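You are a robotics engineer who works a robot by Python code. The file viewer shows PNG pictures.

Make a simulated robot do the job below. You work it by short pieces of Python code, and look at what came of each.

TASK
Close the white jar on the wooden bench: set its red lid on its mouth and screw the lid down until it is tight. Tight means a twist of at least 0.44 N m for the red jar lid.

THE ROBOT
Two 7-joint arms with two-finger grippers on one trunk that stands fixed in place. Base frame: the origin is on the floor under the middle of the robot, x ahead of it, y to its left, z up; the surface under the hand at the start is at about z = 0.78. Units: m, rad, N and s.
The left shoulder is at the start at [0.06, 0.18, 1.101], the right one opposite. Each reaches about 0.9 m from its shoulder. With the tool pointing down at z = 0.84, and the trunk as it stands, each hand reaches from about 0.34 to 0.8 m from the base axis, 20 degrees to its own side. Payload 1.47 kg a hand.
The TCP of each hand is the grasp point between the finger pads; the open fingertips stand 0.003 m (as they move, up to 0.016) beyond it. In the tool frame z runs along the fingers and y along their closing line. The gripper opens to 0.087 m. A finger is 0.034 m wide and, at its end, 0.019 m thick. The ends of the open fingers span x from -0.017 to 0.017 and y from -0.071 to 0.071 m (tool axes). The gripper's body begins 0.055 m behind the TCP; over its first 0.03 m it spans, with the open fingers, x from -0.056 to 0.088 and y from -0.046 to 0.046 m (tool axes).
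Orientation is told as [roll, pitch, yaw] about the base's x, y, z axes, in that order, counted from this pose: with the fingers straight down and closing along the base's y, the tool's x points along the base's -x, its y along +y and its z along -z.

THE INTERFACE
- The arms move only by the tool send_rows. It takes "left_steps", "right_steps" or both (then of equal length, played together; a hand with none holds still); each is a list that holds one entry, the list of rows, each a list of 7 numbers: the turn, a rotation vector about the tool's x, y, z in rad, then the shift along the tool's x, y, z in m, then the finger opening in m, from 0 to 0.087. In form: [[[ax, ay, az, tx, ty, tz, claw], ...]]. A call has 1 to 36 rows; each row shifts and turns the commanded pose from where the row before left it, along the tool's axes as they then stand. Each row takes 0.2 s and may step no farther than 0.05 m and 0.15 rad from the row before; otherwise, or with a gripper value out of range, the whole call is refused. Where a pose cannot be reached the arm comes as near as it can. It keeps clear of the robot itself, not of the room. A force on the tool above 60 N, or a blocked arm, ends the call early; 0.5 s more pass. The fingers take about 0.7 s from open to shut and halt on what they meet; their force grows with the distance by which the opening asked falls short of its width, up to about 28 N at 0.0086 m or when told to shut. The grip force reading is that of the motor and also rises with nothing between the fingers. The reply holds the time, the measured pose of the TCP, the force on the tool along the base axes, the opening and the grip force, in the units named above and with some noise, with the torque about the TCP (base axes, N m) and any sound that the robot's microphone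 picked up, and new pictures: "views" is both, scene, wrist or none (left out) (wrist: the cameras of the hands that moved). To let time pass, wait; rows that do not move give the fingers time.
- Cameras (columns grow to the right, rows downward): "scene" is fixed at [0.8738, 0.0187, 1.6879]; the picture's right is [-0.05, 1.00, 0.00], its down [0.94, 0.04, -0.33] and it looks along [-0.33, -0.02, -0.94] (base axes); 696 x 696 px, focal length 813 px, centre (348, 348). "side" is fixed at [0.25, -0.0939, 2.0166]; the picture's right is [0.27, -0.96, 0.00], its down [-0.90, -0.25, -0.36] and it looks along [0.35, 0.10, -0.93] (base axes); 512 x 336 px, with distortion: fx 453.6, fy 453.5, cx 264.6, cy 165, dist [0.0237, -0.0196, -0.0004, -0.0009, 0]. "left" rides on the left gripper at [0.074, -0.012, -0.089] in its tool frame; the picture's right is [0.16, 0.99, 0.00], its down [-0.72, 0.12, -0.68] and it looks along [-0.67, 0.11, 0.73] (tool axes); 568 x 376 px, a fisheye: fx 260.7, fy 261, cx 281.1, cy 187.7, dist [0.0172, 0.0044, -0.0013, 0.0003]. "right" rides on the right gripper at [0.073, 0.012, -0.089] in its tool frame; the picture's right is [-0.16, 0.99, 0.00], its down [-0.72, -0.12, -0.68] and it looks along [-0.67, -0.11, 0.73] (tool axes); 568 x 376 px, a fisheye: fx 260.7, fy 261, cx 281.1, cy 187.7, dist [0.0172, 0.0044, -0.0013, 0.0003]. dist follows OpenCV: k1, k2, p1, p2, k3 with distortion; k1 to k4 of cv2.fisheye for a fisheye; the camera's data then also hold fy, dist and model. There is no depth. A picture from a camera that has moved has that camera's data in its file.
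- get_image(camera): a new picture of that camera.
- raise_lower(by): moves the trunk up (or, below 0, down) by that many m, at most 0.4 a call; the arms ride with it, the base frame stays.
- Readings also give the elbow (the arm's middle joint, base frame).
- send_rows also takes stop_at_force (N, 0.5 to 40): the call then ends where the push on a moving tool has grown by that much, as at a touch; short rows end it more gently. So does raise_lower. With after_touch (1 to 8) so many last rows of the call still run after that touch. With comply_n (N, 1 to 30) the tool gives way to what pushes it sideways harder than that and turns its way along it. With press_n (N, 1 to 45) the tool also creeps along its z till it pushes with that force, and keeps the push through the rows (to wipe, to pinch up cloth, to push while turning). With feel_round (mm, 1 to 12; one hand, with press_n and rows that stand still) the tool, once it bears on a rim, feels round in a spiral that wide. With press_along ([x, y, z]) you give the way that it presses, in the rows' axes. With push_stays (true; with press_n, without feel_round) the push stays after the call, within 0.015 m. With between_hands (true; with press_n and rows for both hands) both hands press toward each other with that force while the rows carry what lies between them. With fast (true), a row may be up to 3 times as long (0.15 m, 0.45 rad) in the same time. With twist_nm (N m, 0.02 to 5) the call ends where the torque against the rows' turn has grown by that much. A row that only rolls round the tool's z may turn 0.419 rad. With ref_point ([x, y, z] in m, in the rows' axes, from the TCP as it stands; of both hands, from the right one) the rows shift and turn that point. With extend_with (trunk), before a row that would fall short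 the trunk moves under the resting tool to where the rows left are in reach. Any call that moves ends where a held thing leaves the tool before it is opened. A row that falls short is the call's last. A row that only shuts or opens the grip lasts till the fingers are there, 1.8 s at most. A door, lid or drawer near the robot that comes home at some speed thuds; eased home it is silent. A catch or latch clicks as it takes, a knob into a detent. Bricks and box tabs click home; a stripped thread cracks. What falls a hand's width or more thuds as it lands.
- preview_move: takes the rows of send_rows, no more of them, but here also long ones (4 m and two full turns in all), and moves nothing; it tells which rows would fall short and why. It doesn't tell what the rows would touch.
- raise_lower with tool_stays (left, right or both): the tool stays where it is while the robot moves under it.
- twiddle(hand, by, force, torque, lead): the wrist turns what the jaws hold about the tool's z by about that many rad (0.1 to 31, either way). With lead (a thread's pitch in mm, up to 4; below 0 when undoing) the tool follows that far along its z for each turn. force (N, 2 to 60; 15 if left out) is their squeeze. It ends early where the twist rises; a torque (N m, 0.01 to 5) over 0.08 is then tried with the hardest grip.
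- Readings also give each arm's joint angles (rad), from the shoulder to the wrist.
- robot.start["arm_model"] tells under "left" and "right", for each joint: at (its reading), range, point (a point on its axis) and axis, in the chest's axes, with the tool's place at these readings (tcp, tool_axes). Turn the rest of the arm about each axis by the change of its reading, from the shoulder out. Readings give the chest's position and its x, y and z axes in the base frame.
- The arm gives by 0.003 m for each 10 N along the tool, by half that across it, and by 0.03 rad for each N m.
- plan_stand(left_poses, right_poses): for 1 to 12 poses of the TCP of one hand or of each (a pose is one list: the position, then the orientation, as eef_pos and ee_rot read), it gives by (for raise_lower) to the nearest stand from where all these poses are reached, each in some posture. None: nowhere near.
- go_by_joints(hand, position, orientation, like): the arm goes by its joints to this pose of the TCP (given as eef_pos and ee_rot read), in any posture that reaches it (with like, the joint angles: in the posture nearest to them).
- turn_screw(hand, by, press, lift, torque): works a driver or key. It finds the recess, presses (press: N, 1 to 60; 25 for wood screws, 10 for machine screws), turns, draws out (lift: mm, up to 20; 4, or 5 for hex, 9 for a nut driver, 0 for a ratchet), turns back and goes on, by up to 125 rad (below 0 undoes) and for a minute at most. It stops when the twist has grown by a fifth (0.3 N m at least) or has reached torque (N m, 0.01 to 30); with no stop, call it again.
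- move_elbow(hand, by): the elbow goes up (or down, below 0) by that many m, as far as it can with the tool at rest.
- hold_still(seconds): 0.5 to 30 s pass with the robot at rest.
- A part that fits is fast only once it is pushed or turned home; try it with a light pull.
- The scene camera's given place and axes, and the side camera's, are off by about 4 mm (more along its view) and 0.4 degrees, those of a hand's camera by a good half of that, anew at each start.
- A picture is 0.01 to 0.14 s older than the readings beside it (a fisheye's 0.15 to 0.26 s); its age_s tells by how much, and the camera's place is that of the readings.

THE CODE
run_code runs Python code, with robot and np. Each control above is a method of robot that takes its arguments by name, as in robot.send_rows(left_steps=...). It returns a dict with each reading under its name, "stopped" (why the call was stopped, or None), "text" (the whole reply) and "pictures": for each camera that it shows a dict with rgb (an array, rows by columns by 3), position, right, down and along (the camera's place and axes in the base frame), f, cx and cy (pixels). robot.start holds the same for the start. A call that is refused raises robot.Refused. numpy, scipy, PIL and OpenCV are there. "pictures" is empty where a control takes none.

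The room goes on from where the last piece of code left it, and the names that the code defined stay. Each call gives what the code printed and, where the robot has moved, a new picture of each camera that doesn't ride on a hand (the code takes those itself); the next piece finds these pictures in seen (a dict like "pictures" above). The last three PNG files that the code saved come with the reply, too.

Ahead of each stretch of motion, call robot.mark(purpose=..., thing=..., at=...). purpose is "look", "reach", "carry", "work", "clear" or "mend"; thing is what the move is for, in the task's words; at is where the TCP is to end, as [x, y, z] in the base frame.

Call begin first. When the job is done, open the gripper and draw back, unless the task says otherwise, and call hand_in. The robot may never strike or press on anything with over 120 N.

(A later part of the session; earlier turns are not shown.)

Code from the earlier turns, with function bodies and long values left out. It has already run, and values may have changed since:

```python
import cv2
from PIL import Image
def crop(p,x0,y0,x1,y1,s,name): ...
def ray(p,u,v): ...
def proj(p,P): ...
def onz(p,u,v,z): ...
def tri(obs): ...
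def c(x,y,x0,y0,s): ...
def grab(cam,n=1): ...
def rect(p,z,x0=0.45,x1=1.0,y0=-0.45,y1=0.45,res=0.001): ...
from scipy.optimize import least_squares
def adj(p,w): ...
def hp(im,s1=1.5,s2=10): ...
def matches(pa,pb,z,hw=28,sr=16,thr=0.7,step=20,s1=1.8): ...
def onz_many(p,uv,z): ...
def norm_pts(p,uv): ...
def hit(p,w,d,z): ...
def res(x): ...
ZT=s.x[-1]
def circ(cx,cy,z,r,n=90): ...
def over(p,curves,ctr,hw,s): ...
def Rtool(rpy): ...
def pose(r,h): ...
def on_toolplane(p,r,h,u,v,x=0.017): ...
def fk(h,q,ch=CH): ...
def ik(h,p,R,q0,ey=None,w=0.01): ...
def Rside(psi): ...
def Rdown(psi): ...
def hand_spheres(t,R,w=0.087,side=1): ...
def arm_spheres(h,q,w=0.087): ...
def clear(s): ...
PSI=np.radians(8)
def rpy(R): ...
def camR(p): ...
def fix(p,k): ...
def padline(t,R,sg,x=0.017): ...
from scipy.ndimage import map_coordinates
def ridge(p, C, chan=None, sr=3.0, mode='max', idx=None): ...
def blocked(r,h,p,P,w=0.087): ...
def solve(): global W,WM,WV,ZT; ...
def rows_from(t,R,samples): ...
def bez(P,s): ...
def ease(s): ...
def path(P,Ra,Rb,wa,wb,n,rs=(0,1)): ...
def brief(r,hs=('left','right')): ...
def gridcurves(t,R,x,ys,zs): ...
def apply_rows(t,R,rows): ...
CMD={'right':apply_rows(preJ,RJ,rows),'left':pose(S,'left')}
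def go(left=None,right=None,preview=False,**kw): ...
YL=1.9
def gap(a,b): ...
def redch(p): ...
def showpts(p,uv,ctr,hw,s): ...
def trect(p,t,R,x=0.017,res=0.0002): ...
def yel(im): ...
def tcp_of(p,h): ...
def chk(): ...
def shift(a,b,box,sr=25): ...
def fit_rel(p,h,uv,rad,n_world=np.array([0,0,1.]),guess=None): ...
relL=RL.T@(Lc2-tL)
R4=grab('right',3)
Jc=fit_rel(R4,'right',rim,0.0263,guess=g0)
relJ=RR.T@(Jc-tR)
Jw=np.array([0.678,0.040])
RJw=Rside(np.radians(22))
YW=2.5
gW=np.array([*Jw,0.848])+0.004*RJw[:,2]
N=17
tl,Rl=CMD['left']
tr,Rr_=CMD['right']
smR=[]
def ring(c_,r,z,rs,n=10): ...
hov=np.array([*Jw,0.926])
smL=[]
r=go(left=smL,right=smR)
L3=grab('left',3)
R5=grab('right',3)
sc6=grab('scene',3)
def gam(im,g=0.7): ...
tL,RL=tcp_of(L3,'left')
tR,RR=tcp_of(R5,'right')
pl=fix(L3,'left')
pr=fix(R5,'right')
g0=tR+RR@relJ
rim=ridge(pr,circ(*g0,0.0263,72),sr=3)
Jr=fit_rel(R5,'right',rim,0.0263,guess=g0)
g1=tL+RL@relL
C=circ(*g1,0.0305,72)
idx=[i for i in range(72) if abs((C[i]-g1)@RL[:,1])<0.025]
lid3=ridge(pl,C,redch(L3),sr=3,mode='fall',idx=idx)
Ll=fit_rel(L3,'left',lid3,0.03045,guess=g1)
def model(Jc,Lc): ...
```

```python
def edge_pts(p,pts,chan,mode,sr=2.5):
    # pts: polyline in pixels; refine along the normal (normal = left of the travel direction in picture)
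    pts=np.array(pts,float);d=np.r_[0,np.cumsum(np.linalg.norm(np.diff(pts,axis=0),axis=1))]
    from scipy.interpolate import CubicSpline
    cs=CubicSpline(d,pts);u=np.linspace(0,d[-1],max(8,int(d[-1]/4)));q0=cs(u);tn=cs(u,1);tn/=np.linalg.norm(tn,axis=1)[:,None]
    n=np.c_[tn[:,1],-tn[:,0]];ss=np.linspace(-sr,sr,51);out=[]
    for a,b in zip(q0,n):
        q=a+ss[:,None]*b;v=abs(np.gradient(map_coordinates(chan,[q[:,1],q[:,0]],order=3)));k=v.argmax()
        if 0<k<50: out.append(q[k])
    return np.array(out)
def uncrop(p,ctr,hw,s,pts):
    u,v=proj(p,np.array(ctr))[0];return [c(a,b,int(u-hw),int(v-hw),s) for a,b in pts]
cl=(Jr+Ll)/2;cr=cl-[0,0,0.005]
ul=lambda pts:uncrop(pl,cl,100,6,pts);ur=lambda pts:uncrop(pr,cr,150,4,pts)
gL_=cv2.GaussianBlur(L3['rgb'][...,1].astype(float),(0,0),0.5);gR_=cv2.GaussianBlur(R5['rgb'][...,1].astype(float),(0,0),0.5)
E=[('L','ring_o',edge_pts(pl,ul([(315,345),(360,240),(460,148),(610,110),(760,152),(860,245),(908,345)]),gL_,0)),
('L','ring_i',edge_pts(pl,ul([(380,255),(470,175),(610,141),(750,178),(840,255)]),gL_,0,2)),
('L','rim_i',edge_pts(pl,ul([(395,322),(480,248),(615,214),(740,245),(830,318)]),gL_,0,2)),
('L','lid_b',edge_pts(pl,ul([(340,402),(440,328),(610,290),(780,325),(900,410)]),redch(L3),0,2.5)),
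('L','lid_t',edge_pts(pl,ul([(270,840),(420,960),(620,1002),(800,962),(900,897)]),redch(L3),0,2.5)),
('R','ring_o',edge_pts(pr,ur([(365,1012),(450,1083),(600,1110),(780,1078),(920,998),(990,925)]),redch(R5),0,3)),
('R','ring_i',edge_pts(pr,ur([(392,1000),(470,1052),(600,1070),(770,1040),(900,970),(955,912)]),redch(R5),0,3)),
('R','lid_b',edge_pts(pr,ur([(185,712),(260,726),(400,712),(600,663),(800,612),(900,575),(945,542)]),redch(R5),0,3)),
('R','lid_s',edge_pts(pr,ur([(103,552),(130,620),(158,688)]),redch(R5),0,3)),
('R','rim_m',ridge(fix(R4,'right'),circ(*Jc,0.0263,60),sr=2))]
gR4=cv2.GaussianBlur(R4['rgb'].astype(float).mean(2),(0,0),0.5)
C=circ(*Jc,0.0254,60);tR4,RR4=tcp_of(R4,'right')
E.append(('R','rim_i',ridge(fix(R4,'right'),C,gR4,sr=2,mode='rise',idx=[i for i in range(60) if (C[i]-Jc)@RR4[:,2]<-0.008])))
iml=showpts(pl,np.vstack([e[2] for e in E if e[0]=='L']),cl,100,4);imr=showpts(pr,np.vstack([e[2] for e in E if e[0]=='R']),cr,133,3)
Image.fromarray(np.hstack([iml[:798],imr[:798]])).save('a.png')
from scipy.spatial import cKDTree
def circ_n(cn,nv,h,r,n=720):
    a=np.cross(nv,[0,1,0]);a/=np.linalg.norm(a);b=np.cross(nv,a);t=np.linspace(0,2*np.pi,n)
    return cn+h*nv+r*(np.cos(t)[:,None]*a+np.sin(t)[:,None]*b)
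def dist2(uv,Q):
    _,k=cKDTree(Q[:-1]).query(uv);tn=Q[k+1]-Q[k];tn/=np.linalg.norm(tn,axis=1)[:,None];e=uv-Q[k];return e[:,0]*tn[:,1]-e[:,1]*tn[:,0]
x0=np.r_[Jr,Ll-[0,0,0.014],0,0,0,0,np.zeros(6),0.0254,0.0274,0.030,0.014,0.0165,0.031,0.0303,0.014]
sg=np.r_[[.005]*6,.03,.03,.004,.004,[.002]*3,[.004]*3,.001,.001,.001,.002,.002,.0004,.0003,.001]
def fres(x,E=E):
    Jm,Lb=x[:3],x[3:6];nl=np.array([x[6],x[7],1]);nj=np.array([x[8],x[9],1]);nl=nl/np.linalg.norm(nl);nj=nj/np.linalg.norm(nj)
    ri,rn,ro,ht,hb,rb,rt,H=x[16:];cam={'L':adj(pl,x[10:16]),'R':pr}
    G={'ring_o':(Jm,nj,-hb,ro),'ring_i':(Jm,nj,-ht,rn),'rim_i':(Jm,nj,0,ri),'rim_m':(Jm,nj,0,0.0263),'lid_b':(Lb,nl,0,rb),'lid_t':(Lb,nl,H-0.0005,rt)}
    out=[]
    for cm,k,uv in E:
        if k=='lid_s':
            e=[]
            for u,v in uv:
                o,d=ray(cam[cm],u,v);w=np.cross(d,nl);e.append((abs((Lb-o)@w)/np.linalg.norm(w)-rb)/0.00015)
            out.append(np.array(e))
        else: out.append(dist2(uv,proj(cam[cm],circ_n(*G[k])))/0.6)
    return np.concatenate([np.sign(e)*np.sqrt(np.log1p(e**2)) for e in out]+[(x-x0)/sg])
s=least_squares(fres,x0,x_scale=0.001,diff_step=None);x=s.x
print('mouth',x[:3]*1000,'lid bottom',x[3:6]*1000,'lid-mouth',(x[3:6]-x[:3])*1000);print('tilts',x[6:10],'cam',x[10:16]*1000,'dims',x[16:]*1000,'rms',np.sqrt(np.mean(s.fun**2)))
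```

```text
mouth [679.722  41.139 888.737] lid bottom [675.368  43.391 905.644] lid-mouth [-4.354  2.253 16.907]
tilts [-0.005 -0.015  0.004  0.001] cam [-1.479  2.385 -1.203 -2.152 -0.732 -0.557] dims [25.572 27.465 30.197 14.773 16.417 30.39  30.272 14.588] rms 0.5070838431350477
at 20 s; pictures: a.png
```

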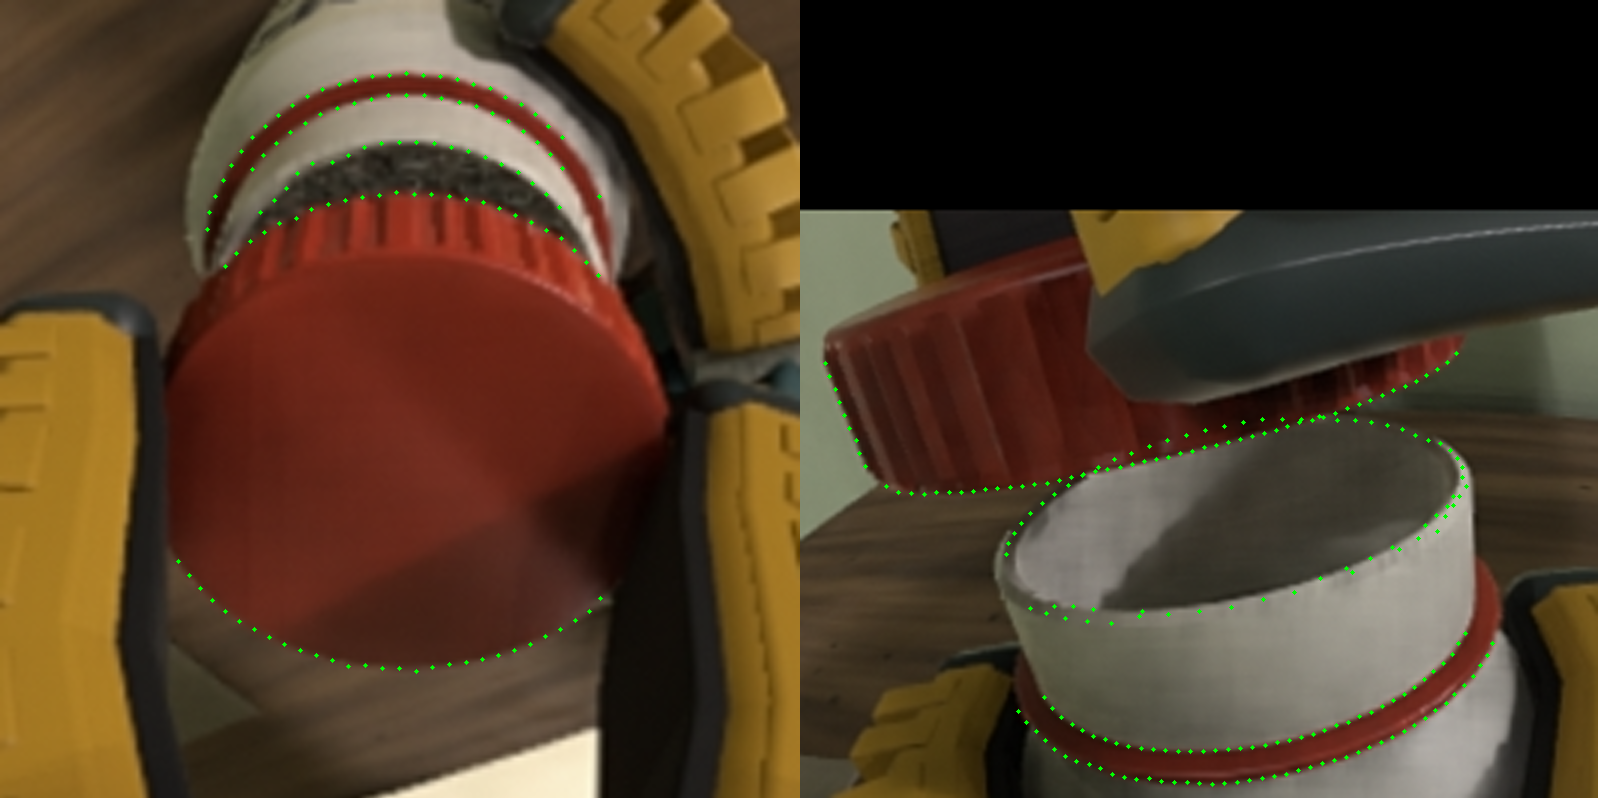

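```python
E2=[e for e in E[:-2]]+[('R','rim_i',edge_pts(pr,ur([(400,868),(480,882),(600,872),(750,836),(870,780),(930,730)]),gR_,0,2))]
s2=least_squares(lambda x:fres(x,E2),x,x_scale=0.001);x2=s2.x
print('lid-mouth',(x2[3:6]-x2[:3])*1000,'tilts',x2[6:10],'dims',x2[16:]*1000)
ps=fix(sc6,'scene')
def mod2(x):
    Jm,Lb=x[:3],x[3:6];ri,rn,ro,ht,hb,rb,rt,H=x[16:]
    return [circ(Jm[0],Jm[1],Jm[2]-hb,ro),circ(*Jm,ri),circ(*Lb,rb),circ(Jm[0],Jm[1],ZT+0.004,0.0352)]
Image.fromarray(np.hstack([gam(over(ps,mod2(x),x[:3]-[0,0,0.02],45,10)),gam(over(ps,[],x[:3]-[0,0,0.02],45,10))])).save('a.png')
```

```text
lid-mouth [-4.284  2.275 16.499] tilts [-0.005 -0.015 -0.    -0.004] dims [26.156 27.788 30.522 15.283 16.962 30.696 30.322 14.728]
at 20 s; pictures: a.png
```

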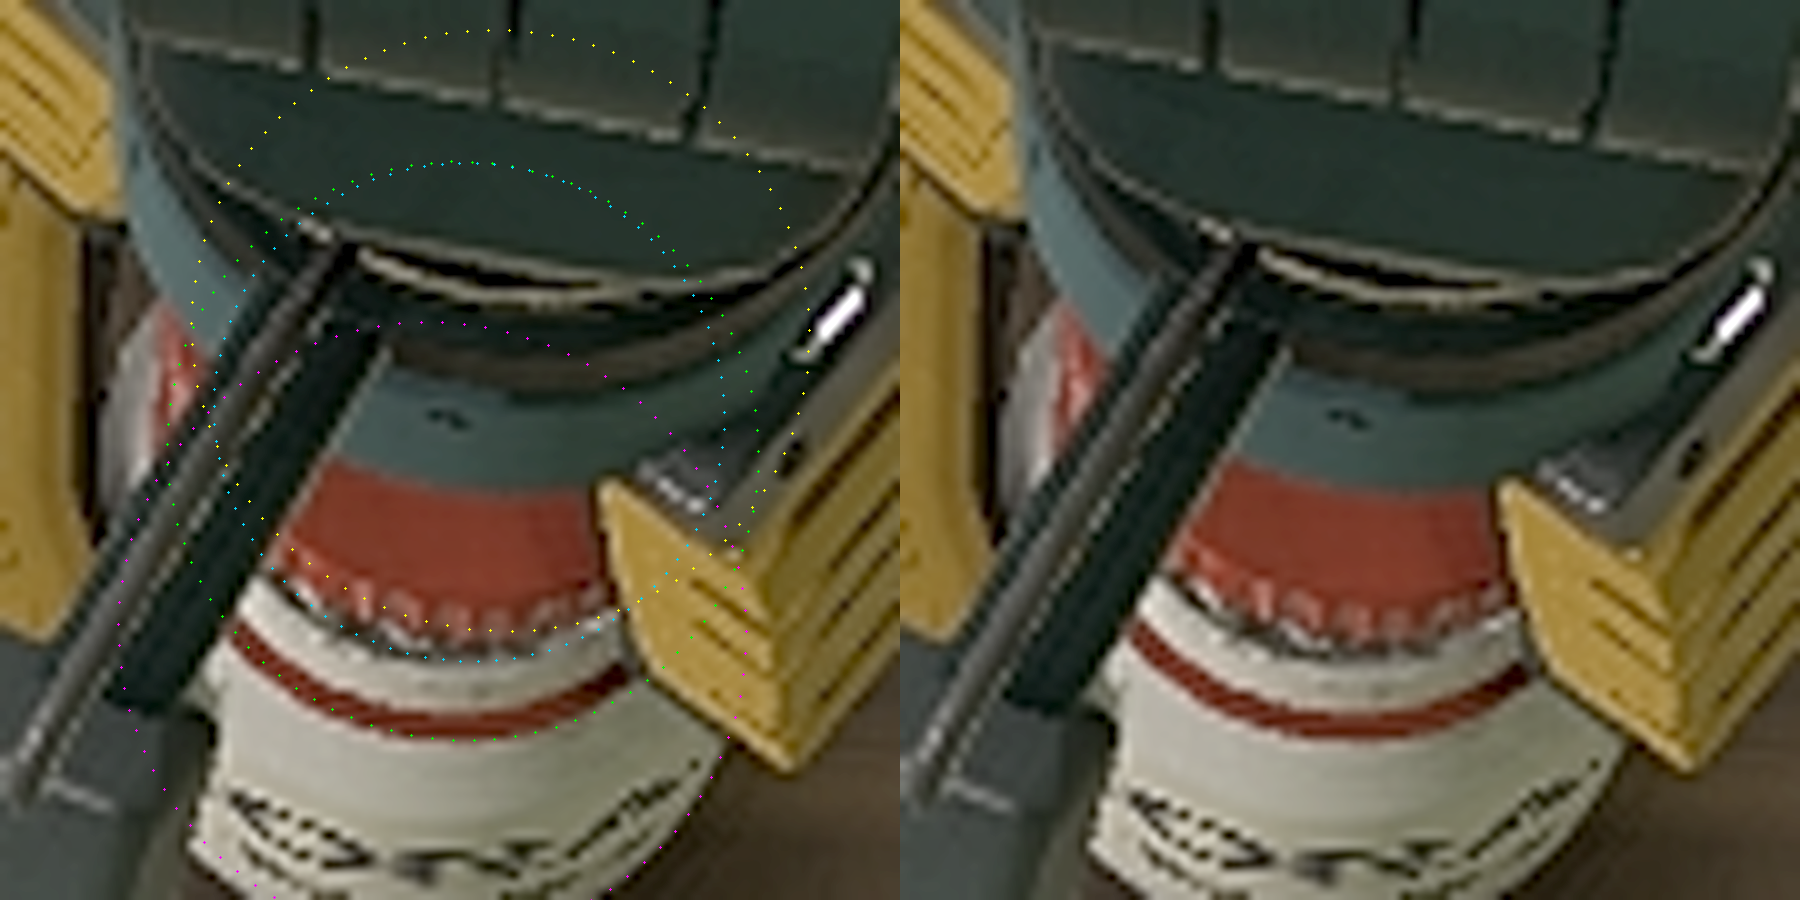

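```python
t,R=CMD['left'];p1=t+np.array([0.0040,-0.0022,-0.0135])
robot.mark(purpose='carry',thing='red lid',at=[float(p1[0]),float(p1[1]),0.902])
r=go(left=path([t,p1+[0,0,0.008],p1],R,R,0,0,4));brief(r,['left']);r7=r
L4=grab('left',3);R6=grab('right',3)
tL2,RL2=tcp_of(L4,'left');print((tL2-tL)*1000)
xg=x2.copy();xg[3:6]+=p1-t
pl2=adj(fix(L4,'left'),x2[10:16]);pr2=fix(R6,'right')
Image.fromarray(gam(over(pl2,mod2(xg)[:3],xg[:3],100,6),0.8)).save('a.png')
Image.fromarray(gam(over(pr2,mod2(xg)[:3],xg[:3],130,4),0.8)).save('b.png')
```

```text
t 20.7 stopped None
  left_eef_pos: [0.6824, 0.0381, 0.9116]
  left_ee_rot: [0.002, -0.002, 2.498]
  left_force: [-0.1, 0.4, -0.3]
  left_ft_torque: [0.0, 0.03, 0.01]
  left_width: 0.0472
  left_grasp_force: 29.6
  left_joint angles: [-0.456, 1.175, -0.504, 1.086, 0.145, 1.019, 2.644]
  left_elbow: [0.3803, 0.0874, 1.2485]
  left joints allow a turn about the tool's z of: [6.283, -0.698]
  chest position: [0.0294, -0.0009, 1.0988]
[  3.272  -3.275 -14.869]
at 21 s; pictures: scene, side, a.png, b.png
```

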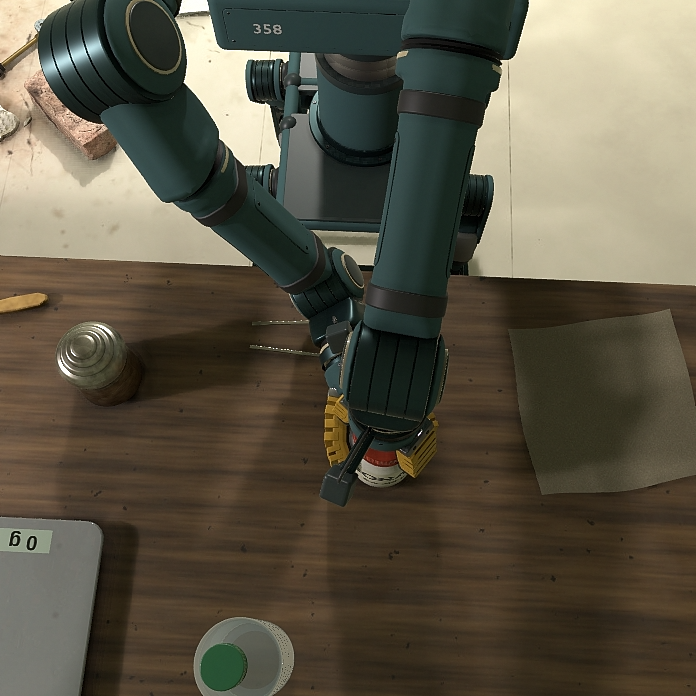

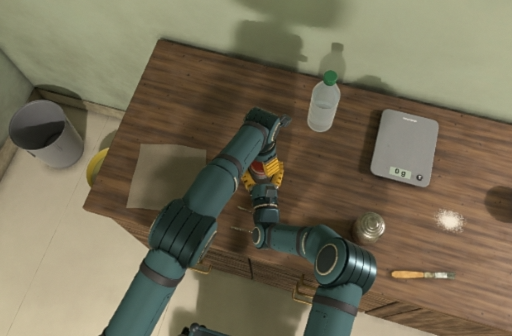

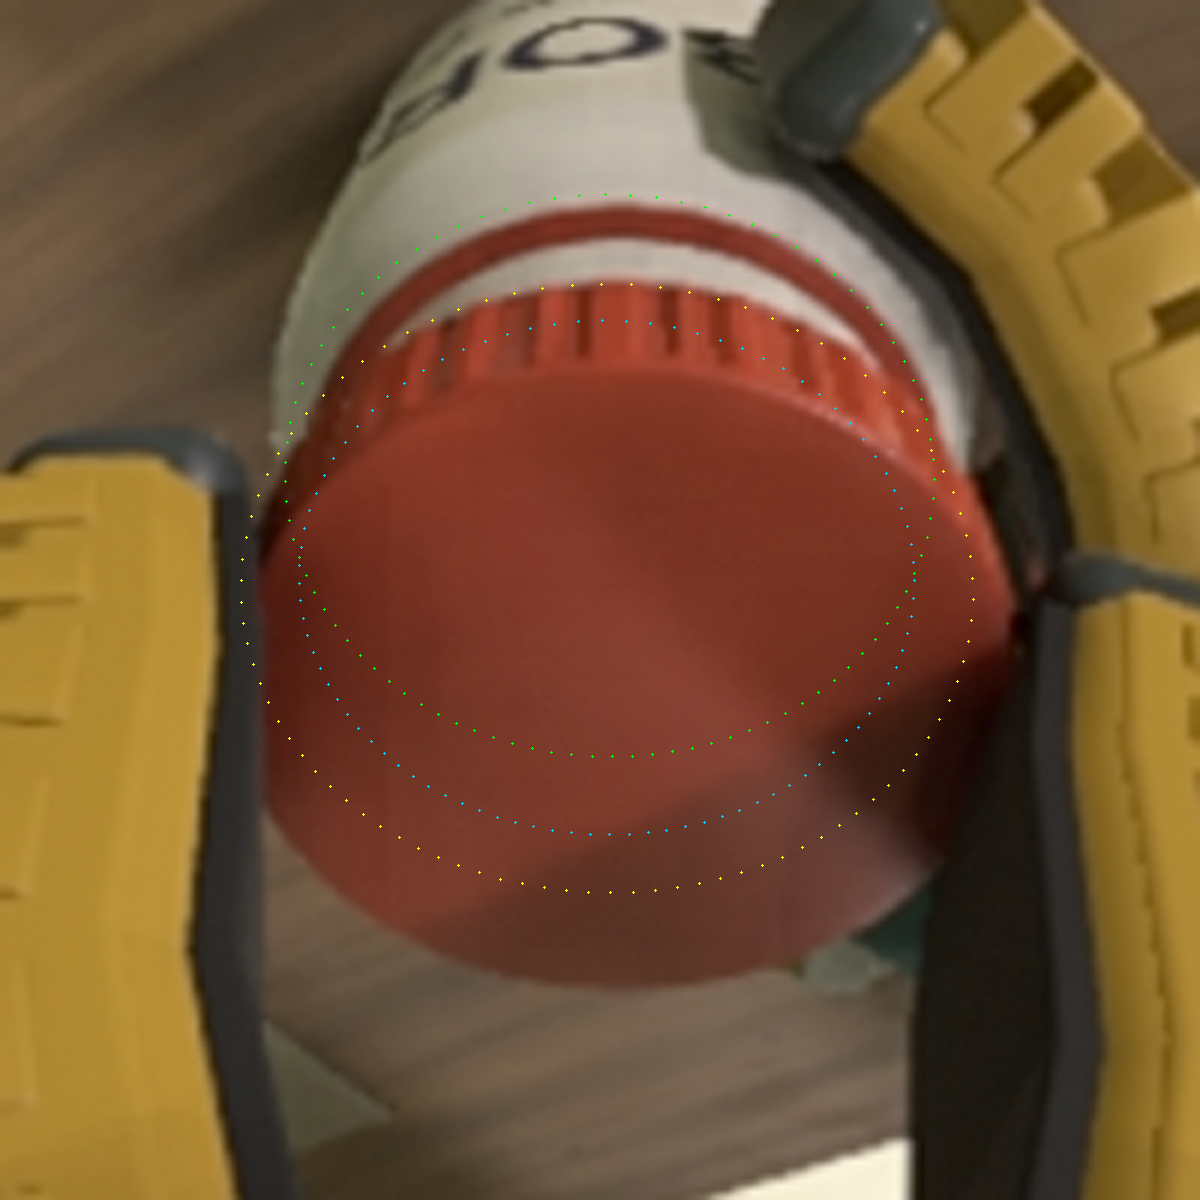

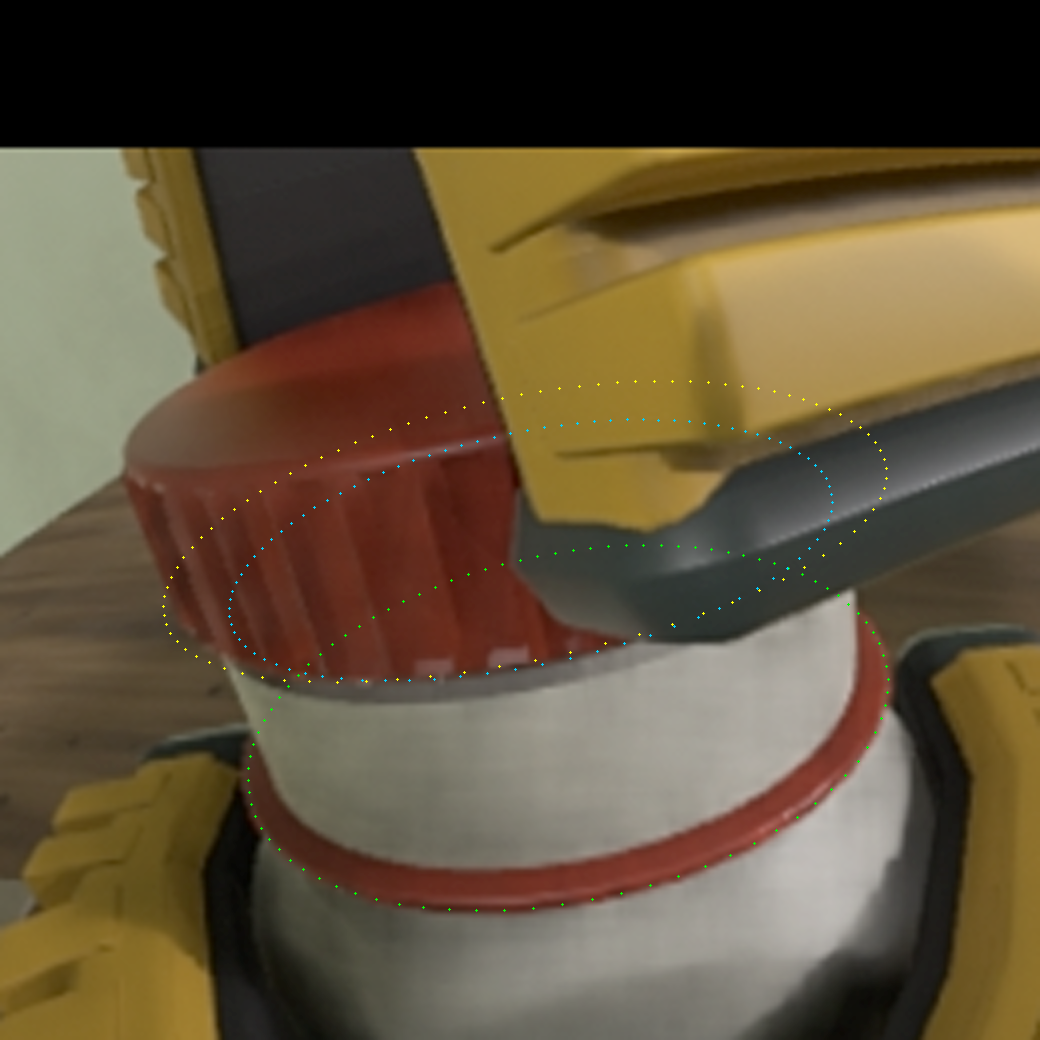

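```python
pl_old,pr_old=pl,pr
ul=lambda pts:uncrop(pl2,xg[:3],100,6,pts);ur=lambda pts:uncrop(pr2,xg[:3],130,4,pts)
gL_=cv2.GaussianBlur(L4['rgb'][...,1].astype(float),(0,0),0.5)
E3=[('L','ring_o',edge_pts(pl2,ul([(335,365),(400,285),(500,225),(625,205),(760,235),(860,310),(915,385)]),gL_,0)),
('L','ring_i',edge_pts(pl2,ul([(430,308),(520,257),(625,239),(740,262),(830,320)]),gL_,0,1.8)),
('L','lid_b',edge_pts(pl2,ul([(440,322),(520,294),(625,281),(740,298),(830,340)]),gL_,0,1.8)),
('L','lid_t',edge_pts(pl2,ul([(280,832),(430,948),(630,990),(800,952),(910,888)]),redch(L4),0,2.5)),
('R','ring_o',edge_pts(pr2,ur([(250,810),(330,882),(490,912),(670,880),(810,802),(880,730)]),redch(R6),0,3)),
('R','ring_i',edge_pts(pr2,ur([(275,795),(350,850),(490,870),(660,840),(790,770),(845,712)]),redch(R6),0,3)),
('R','lid_b',edge_pts(pr2,ur([(225,652),(290,676),(380,684),(500,672),(600,648)]),redch(R6),0,3)),
('R','lid_t',edge_pts(pr2,ur([(128,440),(165,395),(250,345),(350,305),(440,283)]),redch(R6),0,3)),
('R','lid_s',edge_pts(pr2,ur([(127,490),(150,555),(178,618)]),redch(R6),0,3))]
pl,pr=fix(L4,'left'),pr2
x0_old,sg_old=x0.copy(),sg.copy()
x0=xg.copy();sg=np.r_[[.0005]*3,[.005]*3,.01,.01,.002,.002,[.0015]*3,[.002]*3,[.0002]*8]
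s3=least_squares(lambda x:fres(x,E3),x0,x_scale=0.001);x3=s3.x
print('lid-mouth',(x3[3:6]-x3[:3])*1000,'tilts',x3[6:10],'dims',x3[16:]*1000,np.sqrt(np.mean(s3.fun**2)))
```

```text
lid-mouth [ 0.632 -0.485  2.908] tilts [-0.006 -0.008  0.    -0.004] dims [26.156 27.825 30.533 15.276 16.983 30.728 30.168 14.552] 0.3524062347192643
at 21 s; pictures: none, as the robot has not moved
```

```python
t,R=CMD['left'];p=t+np.array([-0.0005,0.0004,0])
sm=[(p-[0,0,dz],R,0.0) for dz in np.arange(0.001,0.0171,0.002)]
r=go(left=sm,stop_at_force=4);brief(r);r8=r
L5=grab('left',2);R7=grab('right',2)
Image.fromarray(gam(cv2.resize(R7['rgb'],None,fx=2,fy=2,interpolation=cv2.INTER_CUBIC))).save('a.png')
Image.fromarray(gam(cv2.resize(L5['rgb'],None,fx=2,fy=2,interpolation=cv2.INTER_CUBIC))).save('b.png')
```

```text
t 22.1 stopped stopped in row 4 (left hand): the force on the tool changed by as much as was asked; the commanded pose now lies on the row's line, as far along as the tool got
  left_eef_pos: [0.6819, 0.0377, 0.91]
  left_ee_rot: [0.002, -0.002, 2.498]
  left_force: [0.0, 0.1, 1.1]
  left_ft_torque: [0.0, 0.01, 0.0]
  left_width: 0.047
  left_grasp_force: 30.4
  left_joint angles: [-0.456, 1.178, -0.504, 1.087, 0.147, 1.014, 2.644]
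  left_elbow: [0.3805, 0.0863, 1.2483]
  right_eef_pos: [0.6831, 0.0403, 0.8491]
  right_ee_rot: [-0.778, 1.569, 2.743]
  right_force: [0.6, -0.7, 1.5]
  right_ft_torque: [0.06, -0.03, -0.02]
  right_width: 0.0709
  right_grasp_force: 23.4
  right_joint angles: [0.059, 1.374, 0.216, 1.649, -0.353, -1.251, 2.656]
  right_elbow: [0.4224, -0.2055, 1.1275]
  left joints allow a turn about the tool's z of: [6.283, -0.698]
  chest position: [0.0294, -0.0008, 1.0988]
  stopped in row 4 (left hand): the force on the tool changed by as much as was asked; the commanded pose now lies on the row's line, as far along as the tool got
at 22 s; pictures: scene, side, a.png, b.png
```

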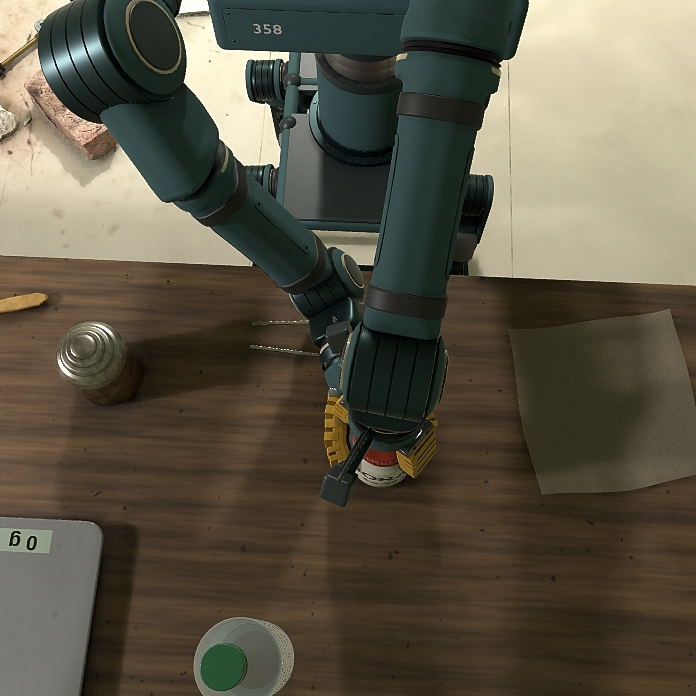

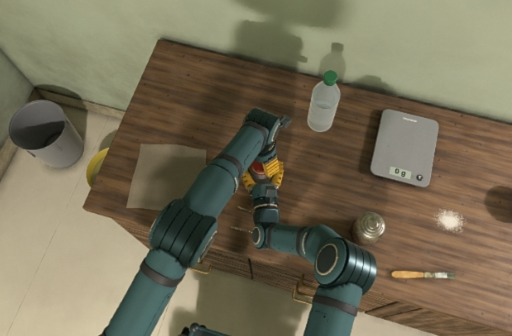

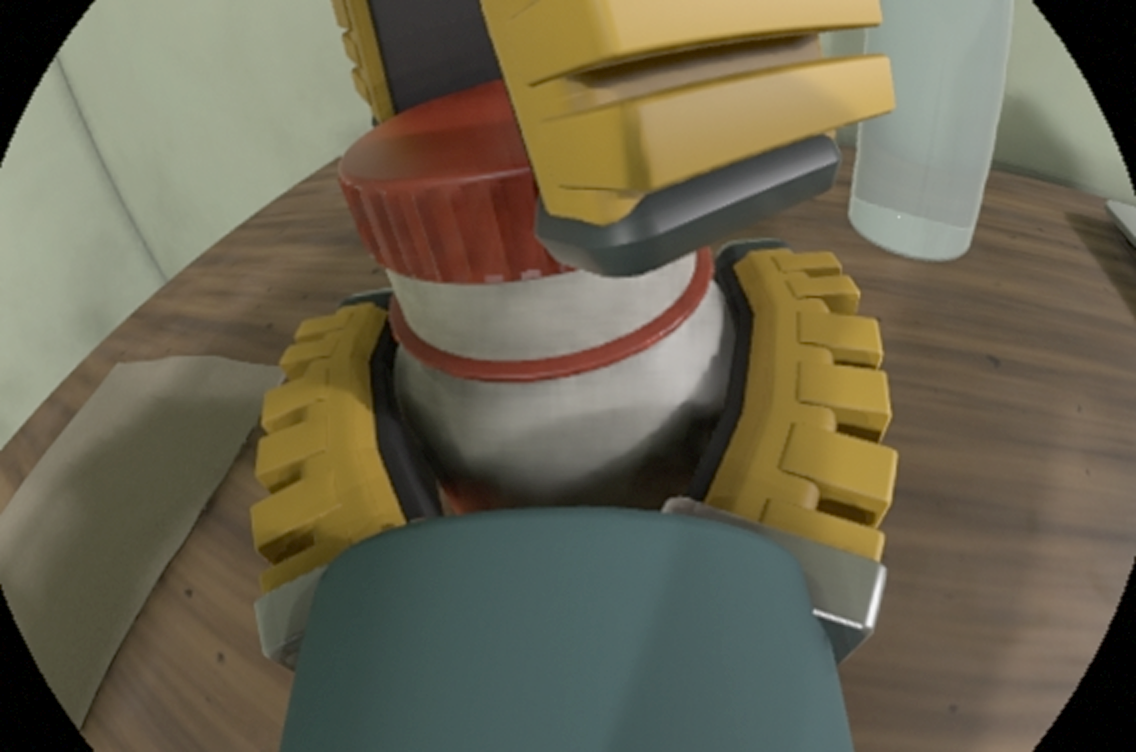

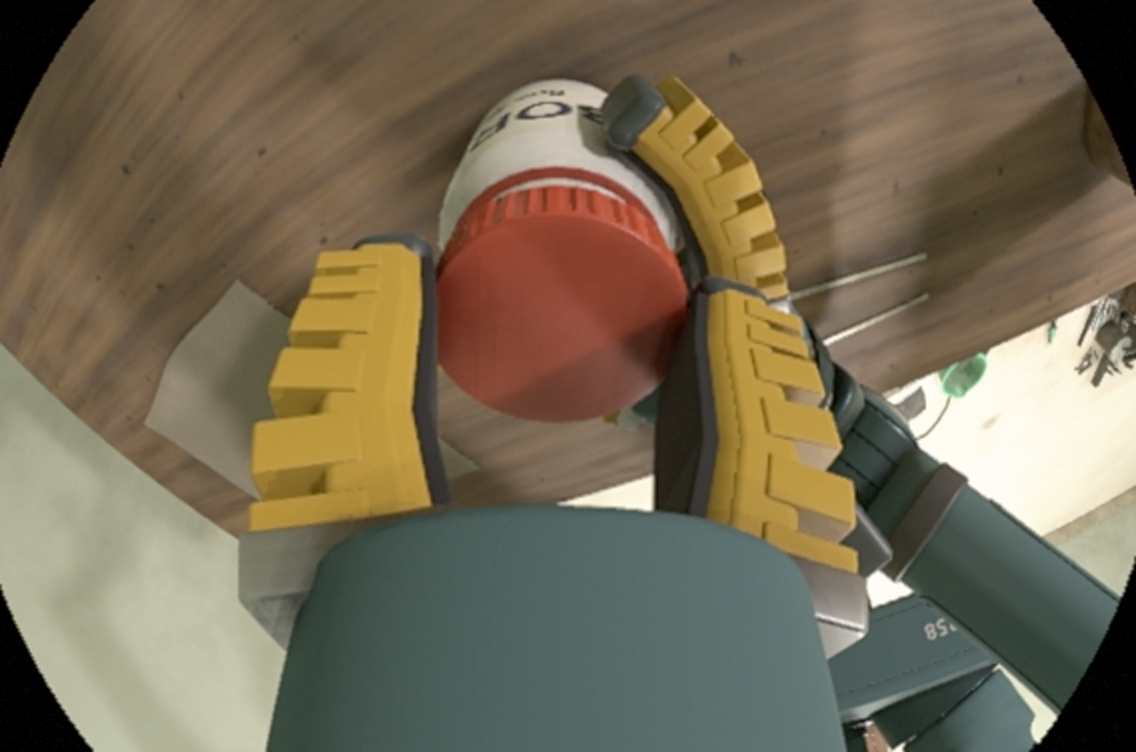

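```python
def refit(Lp,Rp,xprev,dl,kinds=None,show=True):
    global pl,pr,x0,sg
    pl,pr=fix(Lp,'left'),fix(Rp,'right');xg=xprev.copy();xg[3:6]+=dl
    Jm,Lb=xg[:3],xg[3:6];ri,rn,ro,ht,hb,rb,rt,H=xg[16:]
    cam={'L':adj(pl,xg[10:16]),'R':pr};E=[]
    def arc(cm,k,cen,r,a0,a1,chan,sr):
        p=cam[cm];v=p['position']-cen;a=np.arctan2(v[1],v[0])+np.radians(np.linspace(a0,a1,7))
        uv=proj(p,cen+r*np.c_[np.cos(a),np.sin(a),0*a]);E.append((cm,k,edge_pts(p,uv,chan,0,sr)))
    g=cv2.GaussianBlur(Lp['rgb'][...,1].astype(float),(0,0),0.5);z=np.array([0,0,1.])
    arc('L','ring_o',Jm-hb*z,ro,-55,55,g,3);arc('L','lid_b',Lb,rb,-22,22,g,2);arc('L','lid_t',Lb+H*z,rt,135,225,redch(Lp),4)
    arc('R','ring_o',Jm-hb*z,ro,-60,60,redch(Rp),3);arc('R','ring_i',Jm-ht*z,rn,-50,50,redch(Rp),3)
    arc('R','lid_b',Lb,rb,-42,0,redch(Rp),5);arc('R','lid_t',Lb+H*z,rt,-150,-80,redch(Rp),5)
    v=pr['position']-Lb;a=np.arctan2(v[1],v[0])-np.arccos(rb/np.hypot(v[0],v[1]))
    E.append(('R','lid_s',edge_pts(pr,proj(pr,Lb+rb*np.array([np.cos(a),np.sin(a),0])+np.outer([0.002,0.007,0.012],z)),redch(Rp),0,5)))
    x0=xg;sg=np.r_[[.0005]*3,[.005]*3,.02,.02,.002,.002,[.0015]*3,[.002]*3,[.0002]*8]
    s=least_squares(lambda x:fres(x,E),x0,x_scale=0.001);x=s.x
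    print('lid-mouth',(x[3:6]-x[:3])*1000,'tilts',x[6:10],np.sqrt(np.mean(s.fun**2)))
    Image.fromarray(gam(np.hstack([showpts(pl,np.vstack([e[2] for e in E if e[0]=='L']),Jm,100,4),showpts(pr,np.vstack([e[2] for e in E if e[0]=='R']),Jm,100,4)]),0.8)).save('a.png')
    return x
x4=refit(L5,R7,x3,np.array([-0.0005,0.0004,-0.0027]))
```

```text
lid-mouth [ 0.889 -0.769 -0.083] tilts [-0.    -0.014  0.    -0.004] 0.42639968095735437
at 22 s; pictures: a.png
```

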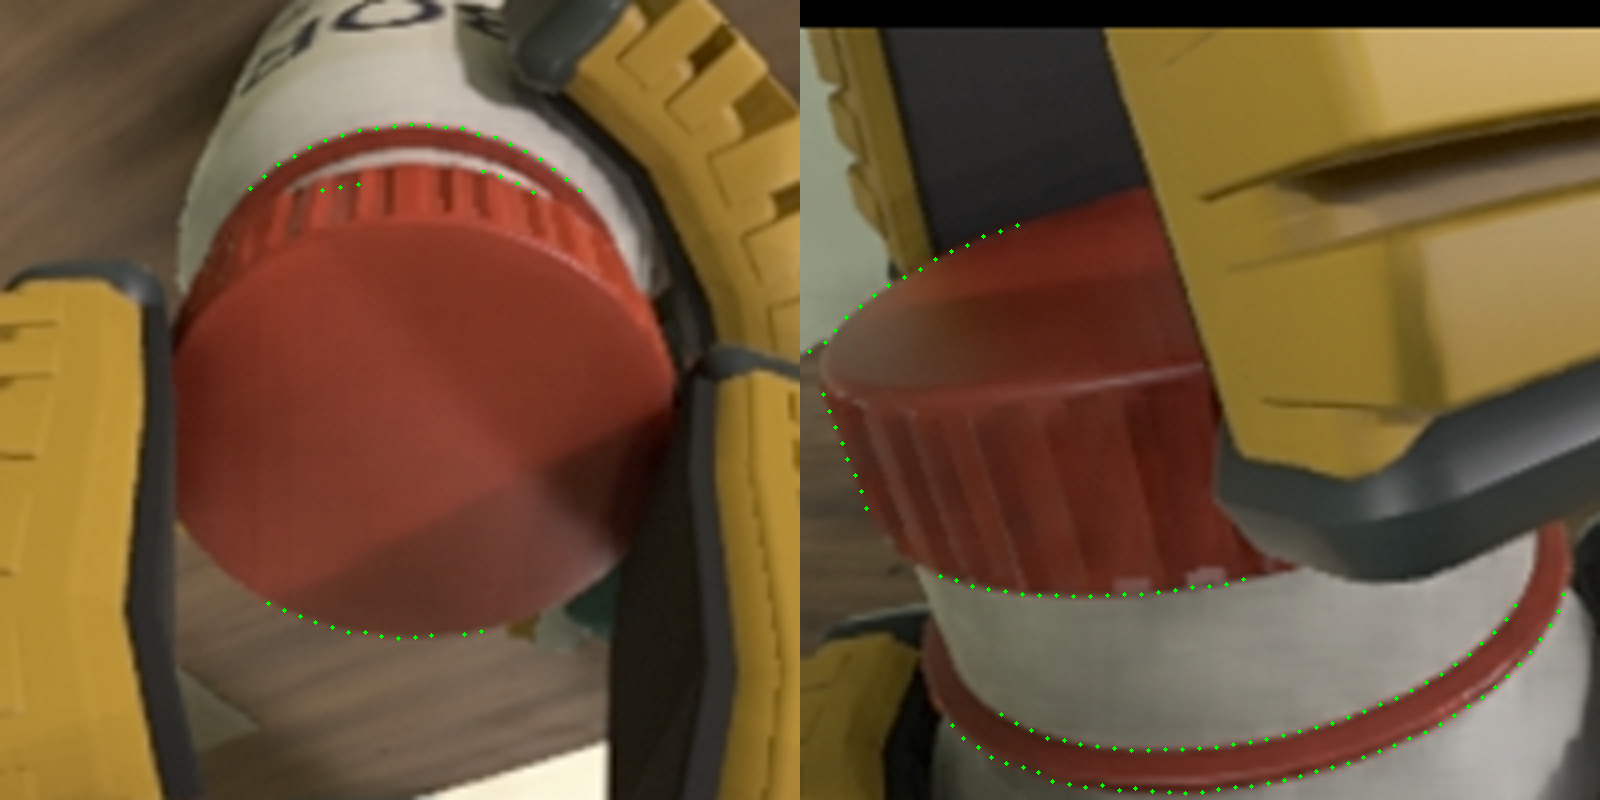

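```python
RLw=Rdown(YW);d=RLw.T@np.array([-0.0013,0.0011,0])
rows=[[0,0,0,float(d[0]/2),float(d[1]/2),0,0.0]]*2+[[0,0,0,0,0,0,0.0]]*5
r=robot.send_rows(left_steps=[rows],press_n=5);brief(r);r9=r
L6=grab('left',2);R8=grab('right',2)
Image.fromarray(gam(cv2.resize(R8['rgb'],None,fx=2,fy=2,interpolation=cv2.INTER_CUBIC))).save('a.png')
Image.fromarray(gam(cv2.resize(L6['rgb'],None,fx=2,fy=2,interpolation=cv2.INTER_CUBIC))).save('b.png')
```

```text
t 23.7 stopped None
  left_eef_pos: [0.6813, 0.0389, 0.9006]
  left_ee_rot: [0.002, 0.0, 2.498]
  left_force: [-0.6, 0.2, 6.3]
  left_mean force: [-0.28, 0.02, 0.23]
  left_ft_torque: [-0.02, 0.01, 0.0]
  left_width: 0.047
  left_grasp_force: 30.2
  left_joint angles: [-0.45, 1.187, -0.503, 1.096, 0.148, 0.995, 2.641]
  left_elbow: [0.3846, 0.089, 1.2424]
  right_eef_pos: [0.6831, 0.0404, 0.8491]
  right_ee_rot: [-0.854, 1.569, 2.667]
  right_force: [1.3, 0.4, -0.7]
  right_mean force: [-0.08, -0.02, -0.24]
  right_ft_torque: [0.03, -0.07, 0.03]
  right_width: 0.0709
  right_grasp_force: 23.6
  right_joint angles: [0.059, 1.374, 0.216, 1.649, -0.353, -1.251, 2.656]
  right_elbow: [0.4224, -0.2055, 1.1275]
  left joints allow a turn about the tool's z of: [6.283, -0.698]
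  chest position: [0.0292, -0.0007, 1.0989]
at 24 s; pictures: scene, side, a.png, b.png
```

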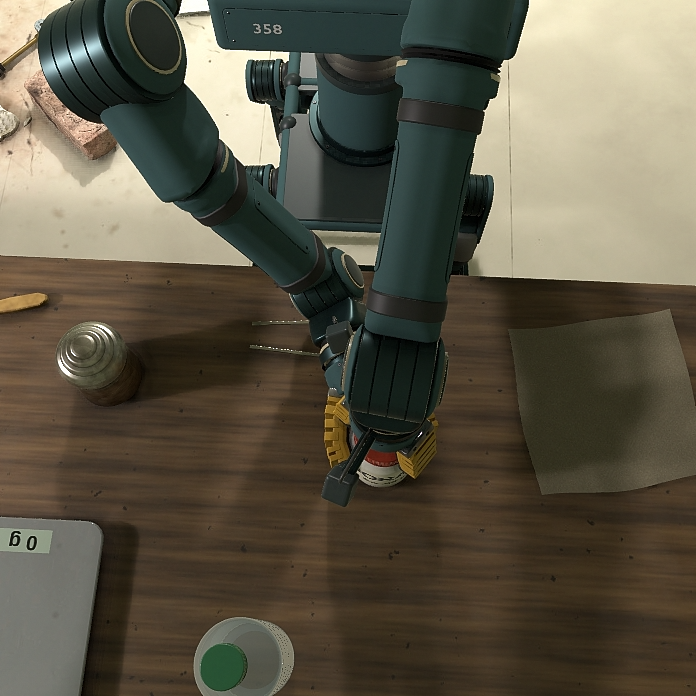

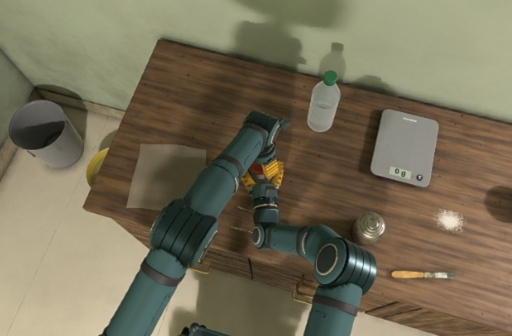

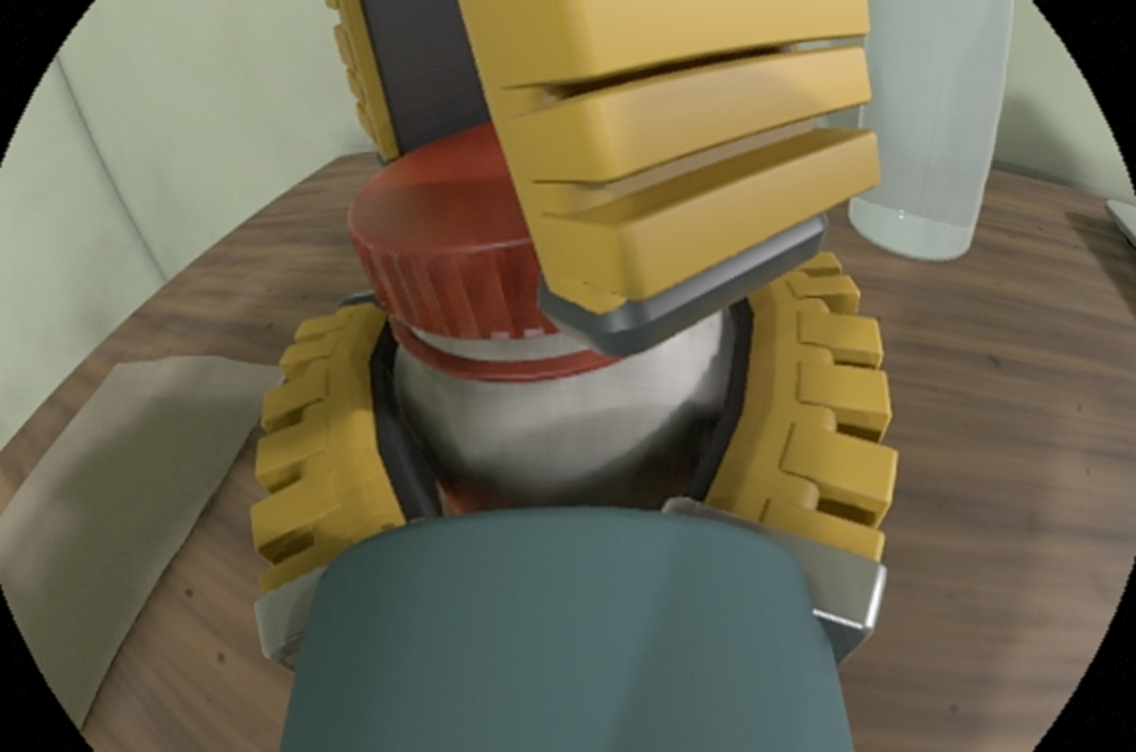

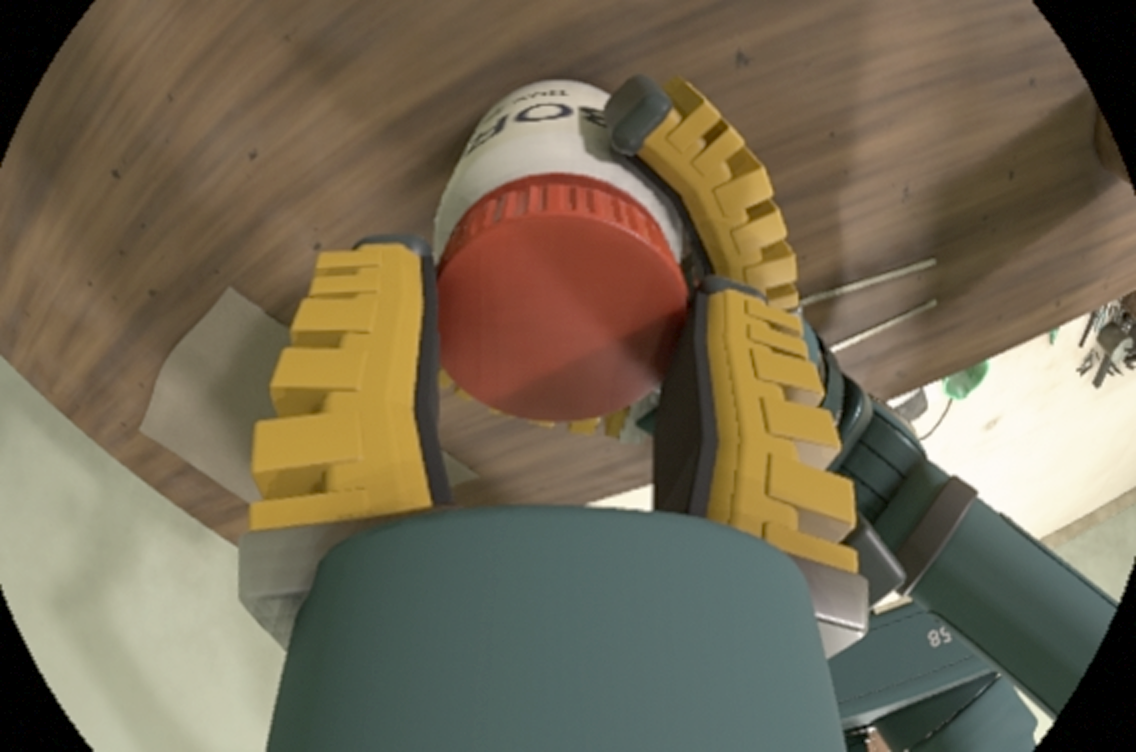

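```python
x5=refit(L6,R8,x4,np.array([-0.0008,0.0008,-0.0095]))
st=[0.12,0.22]+[0.26]*13+[0.2,0.14]+[0.1]*15
print(sum(st),len(st))
print(robot.preview_move(left_steps=[[[0,0,a,0,0,0,0.0] for a in st]])['text'])
```

```text
lid-mouth [-0.207  0.04  -8.597] tilts [ 0.006 -0.015  0.    -0.005] 0.520955829516782
5.5600000000000005 32
every row is in reach
at 24 s; pictures: scene, side, a.png
```

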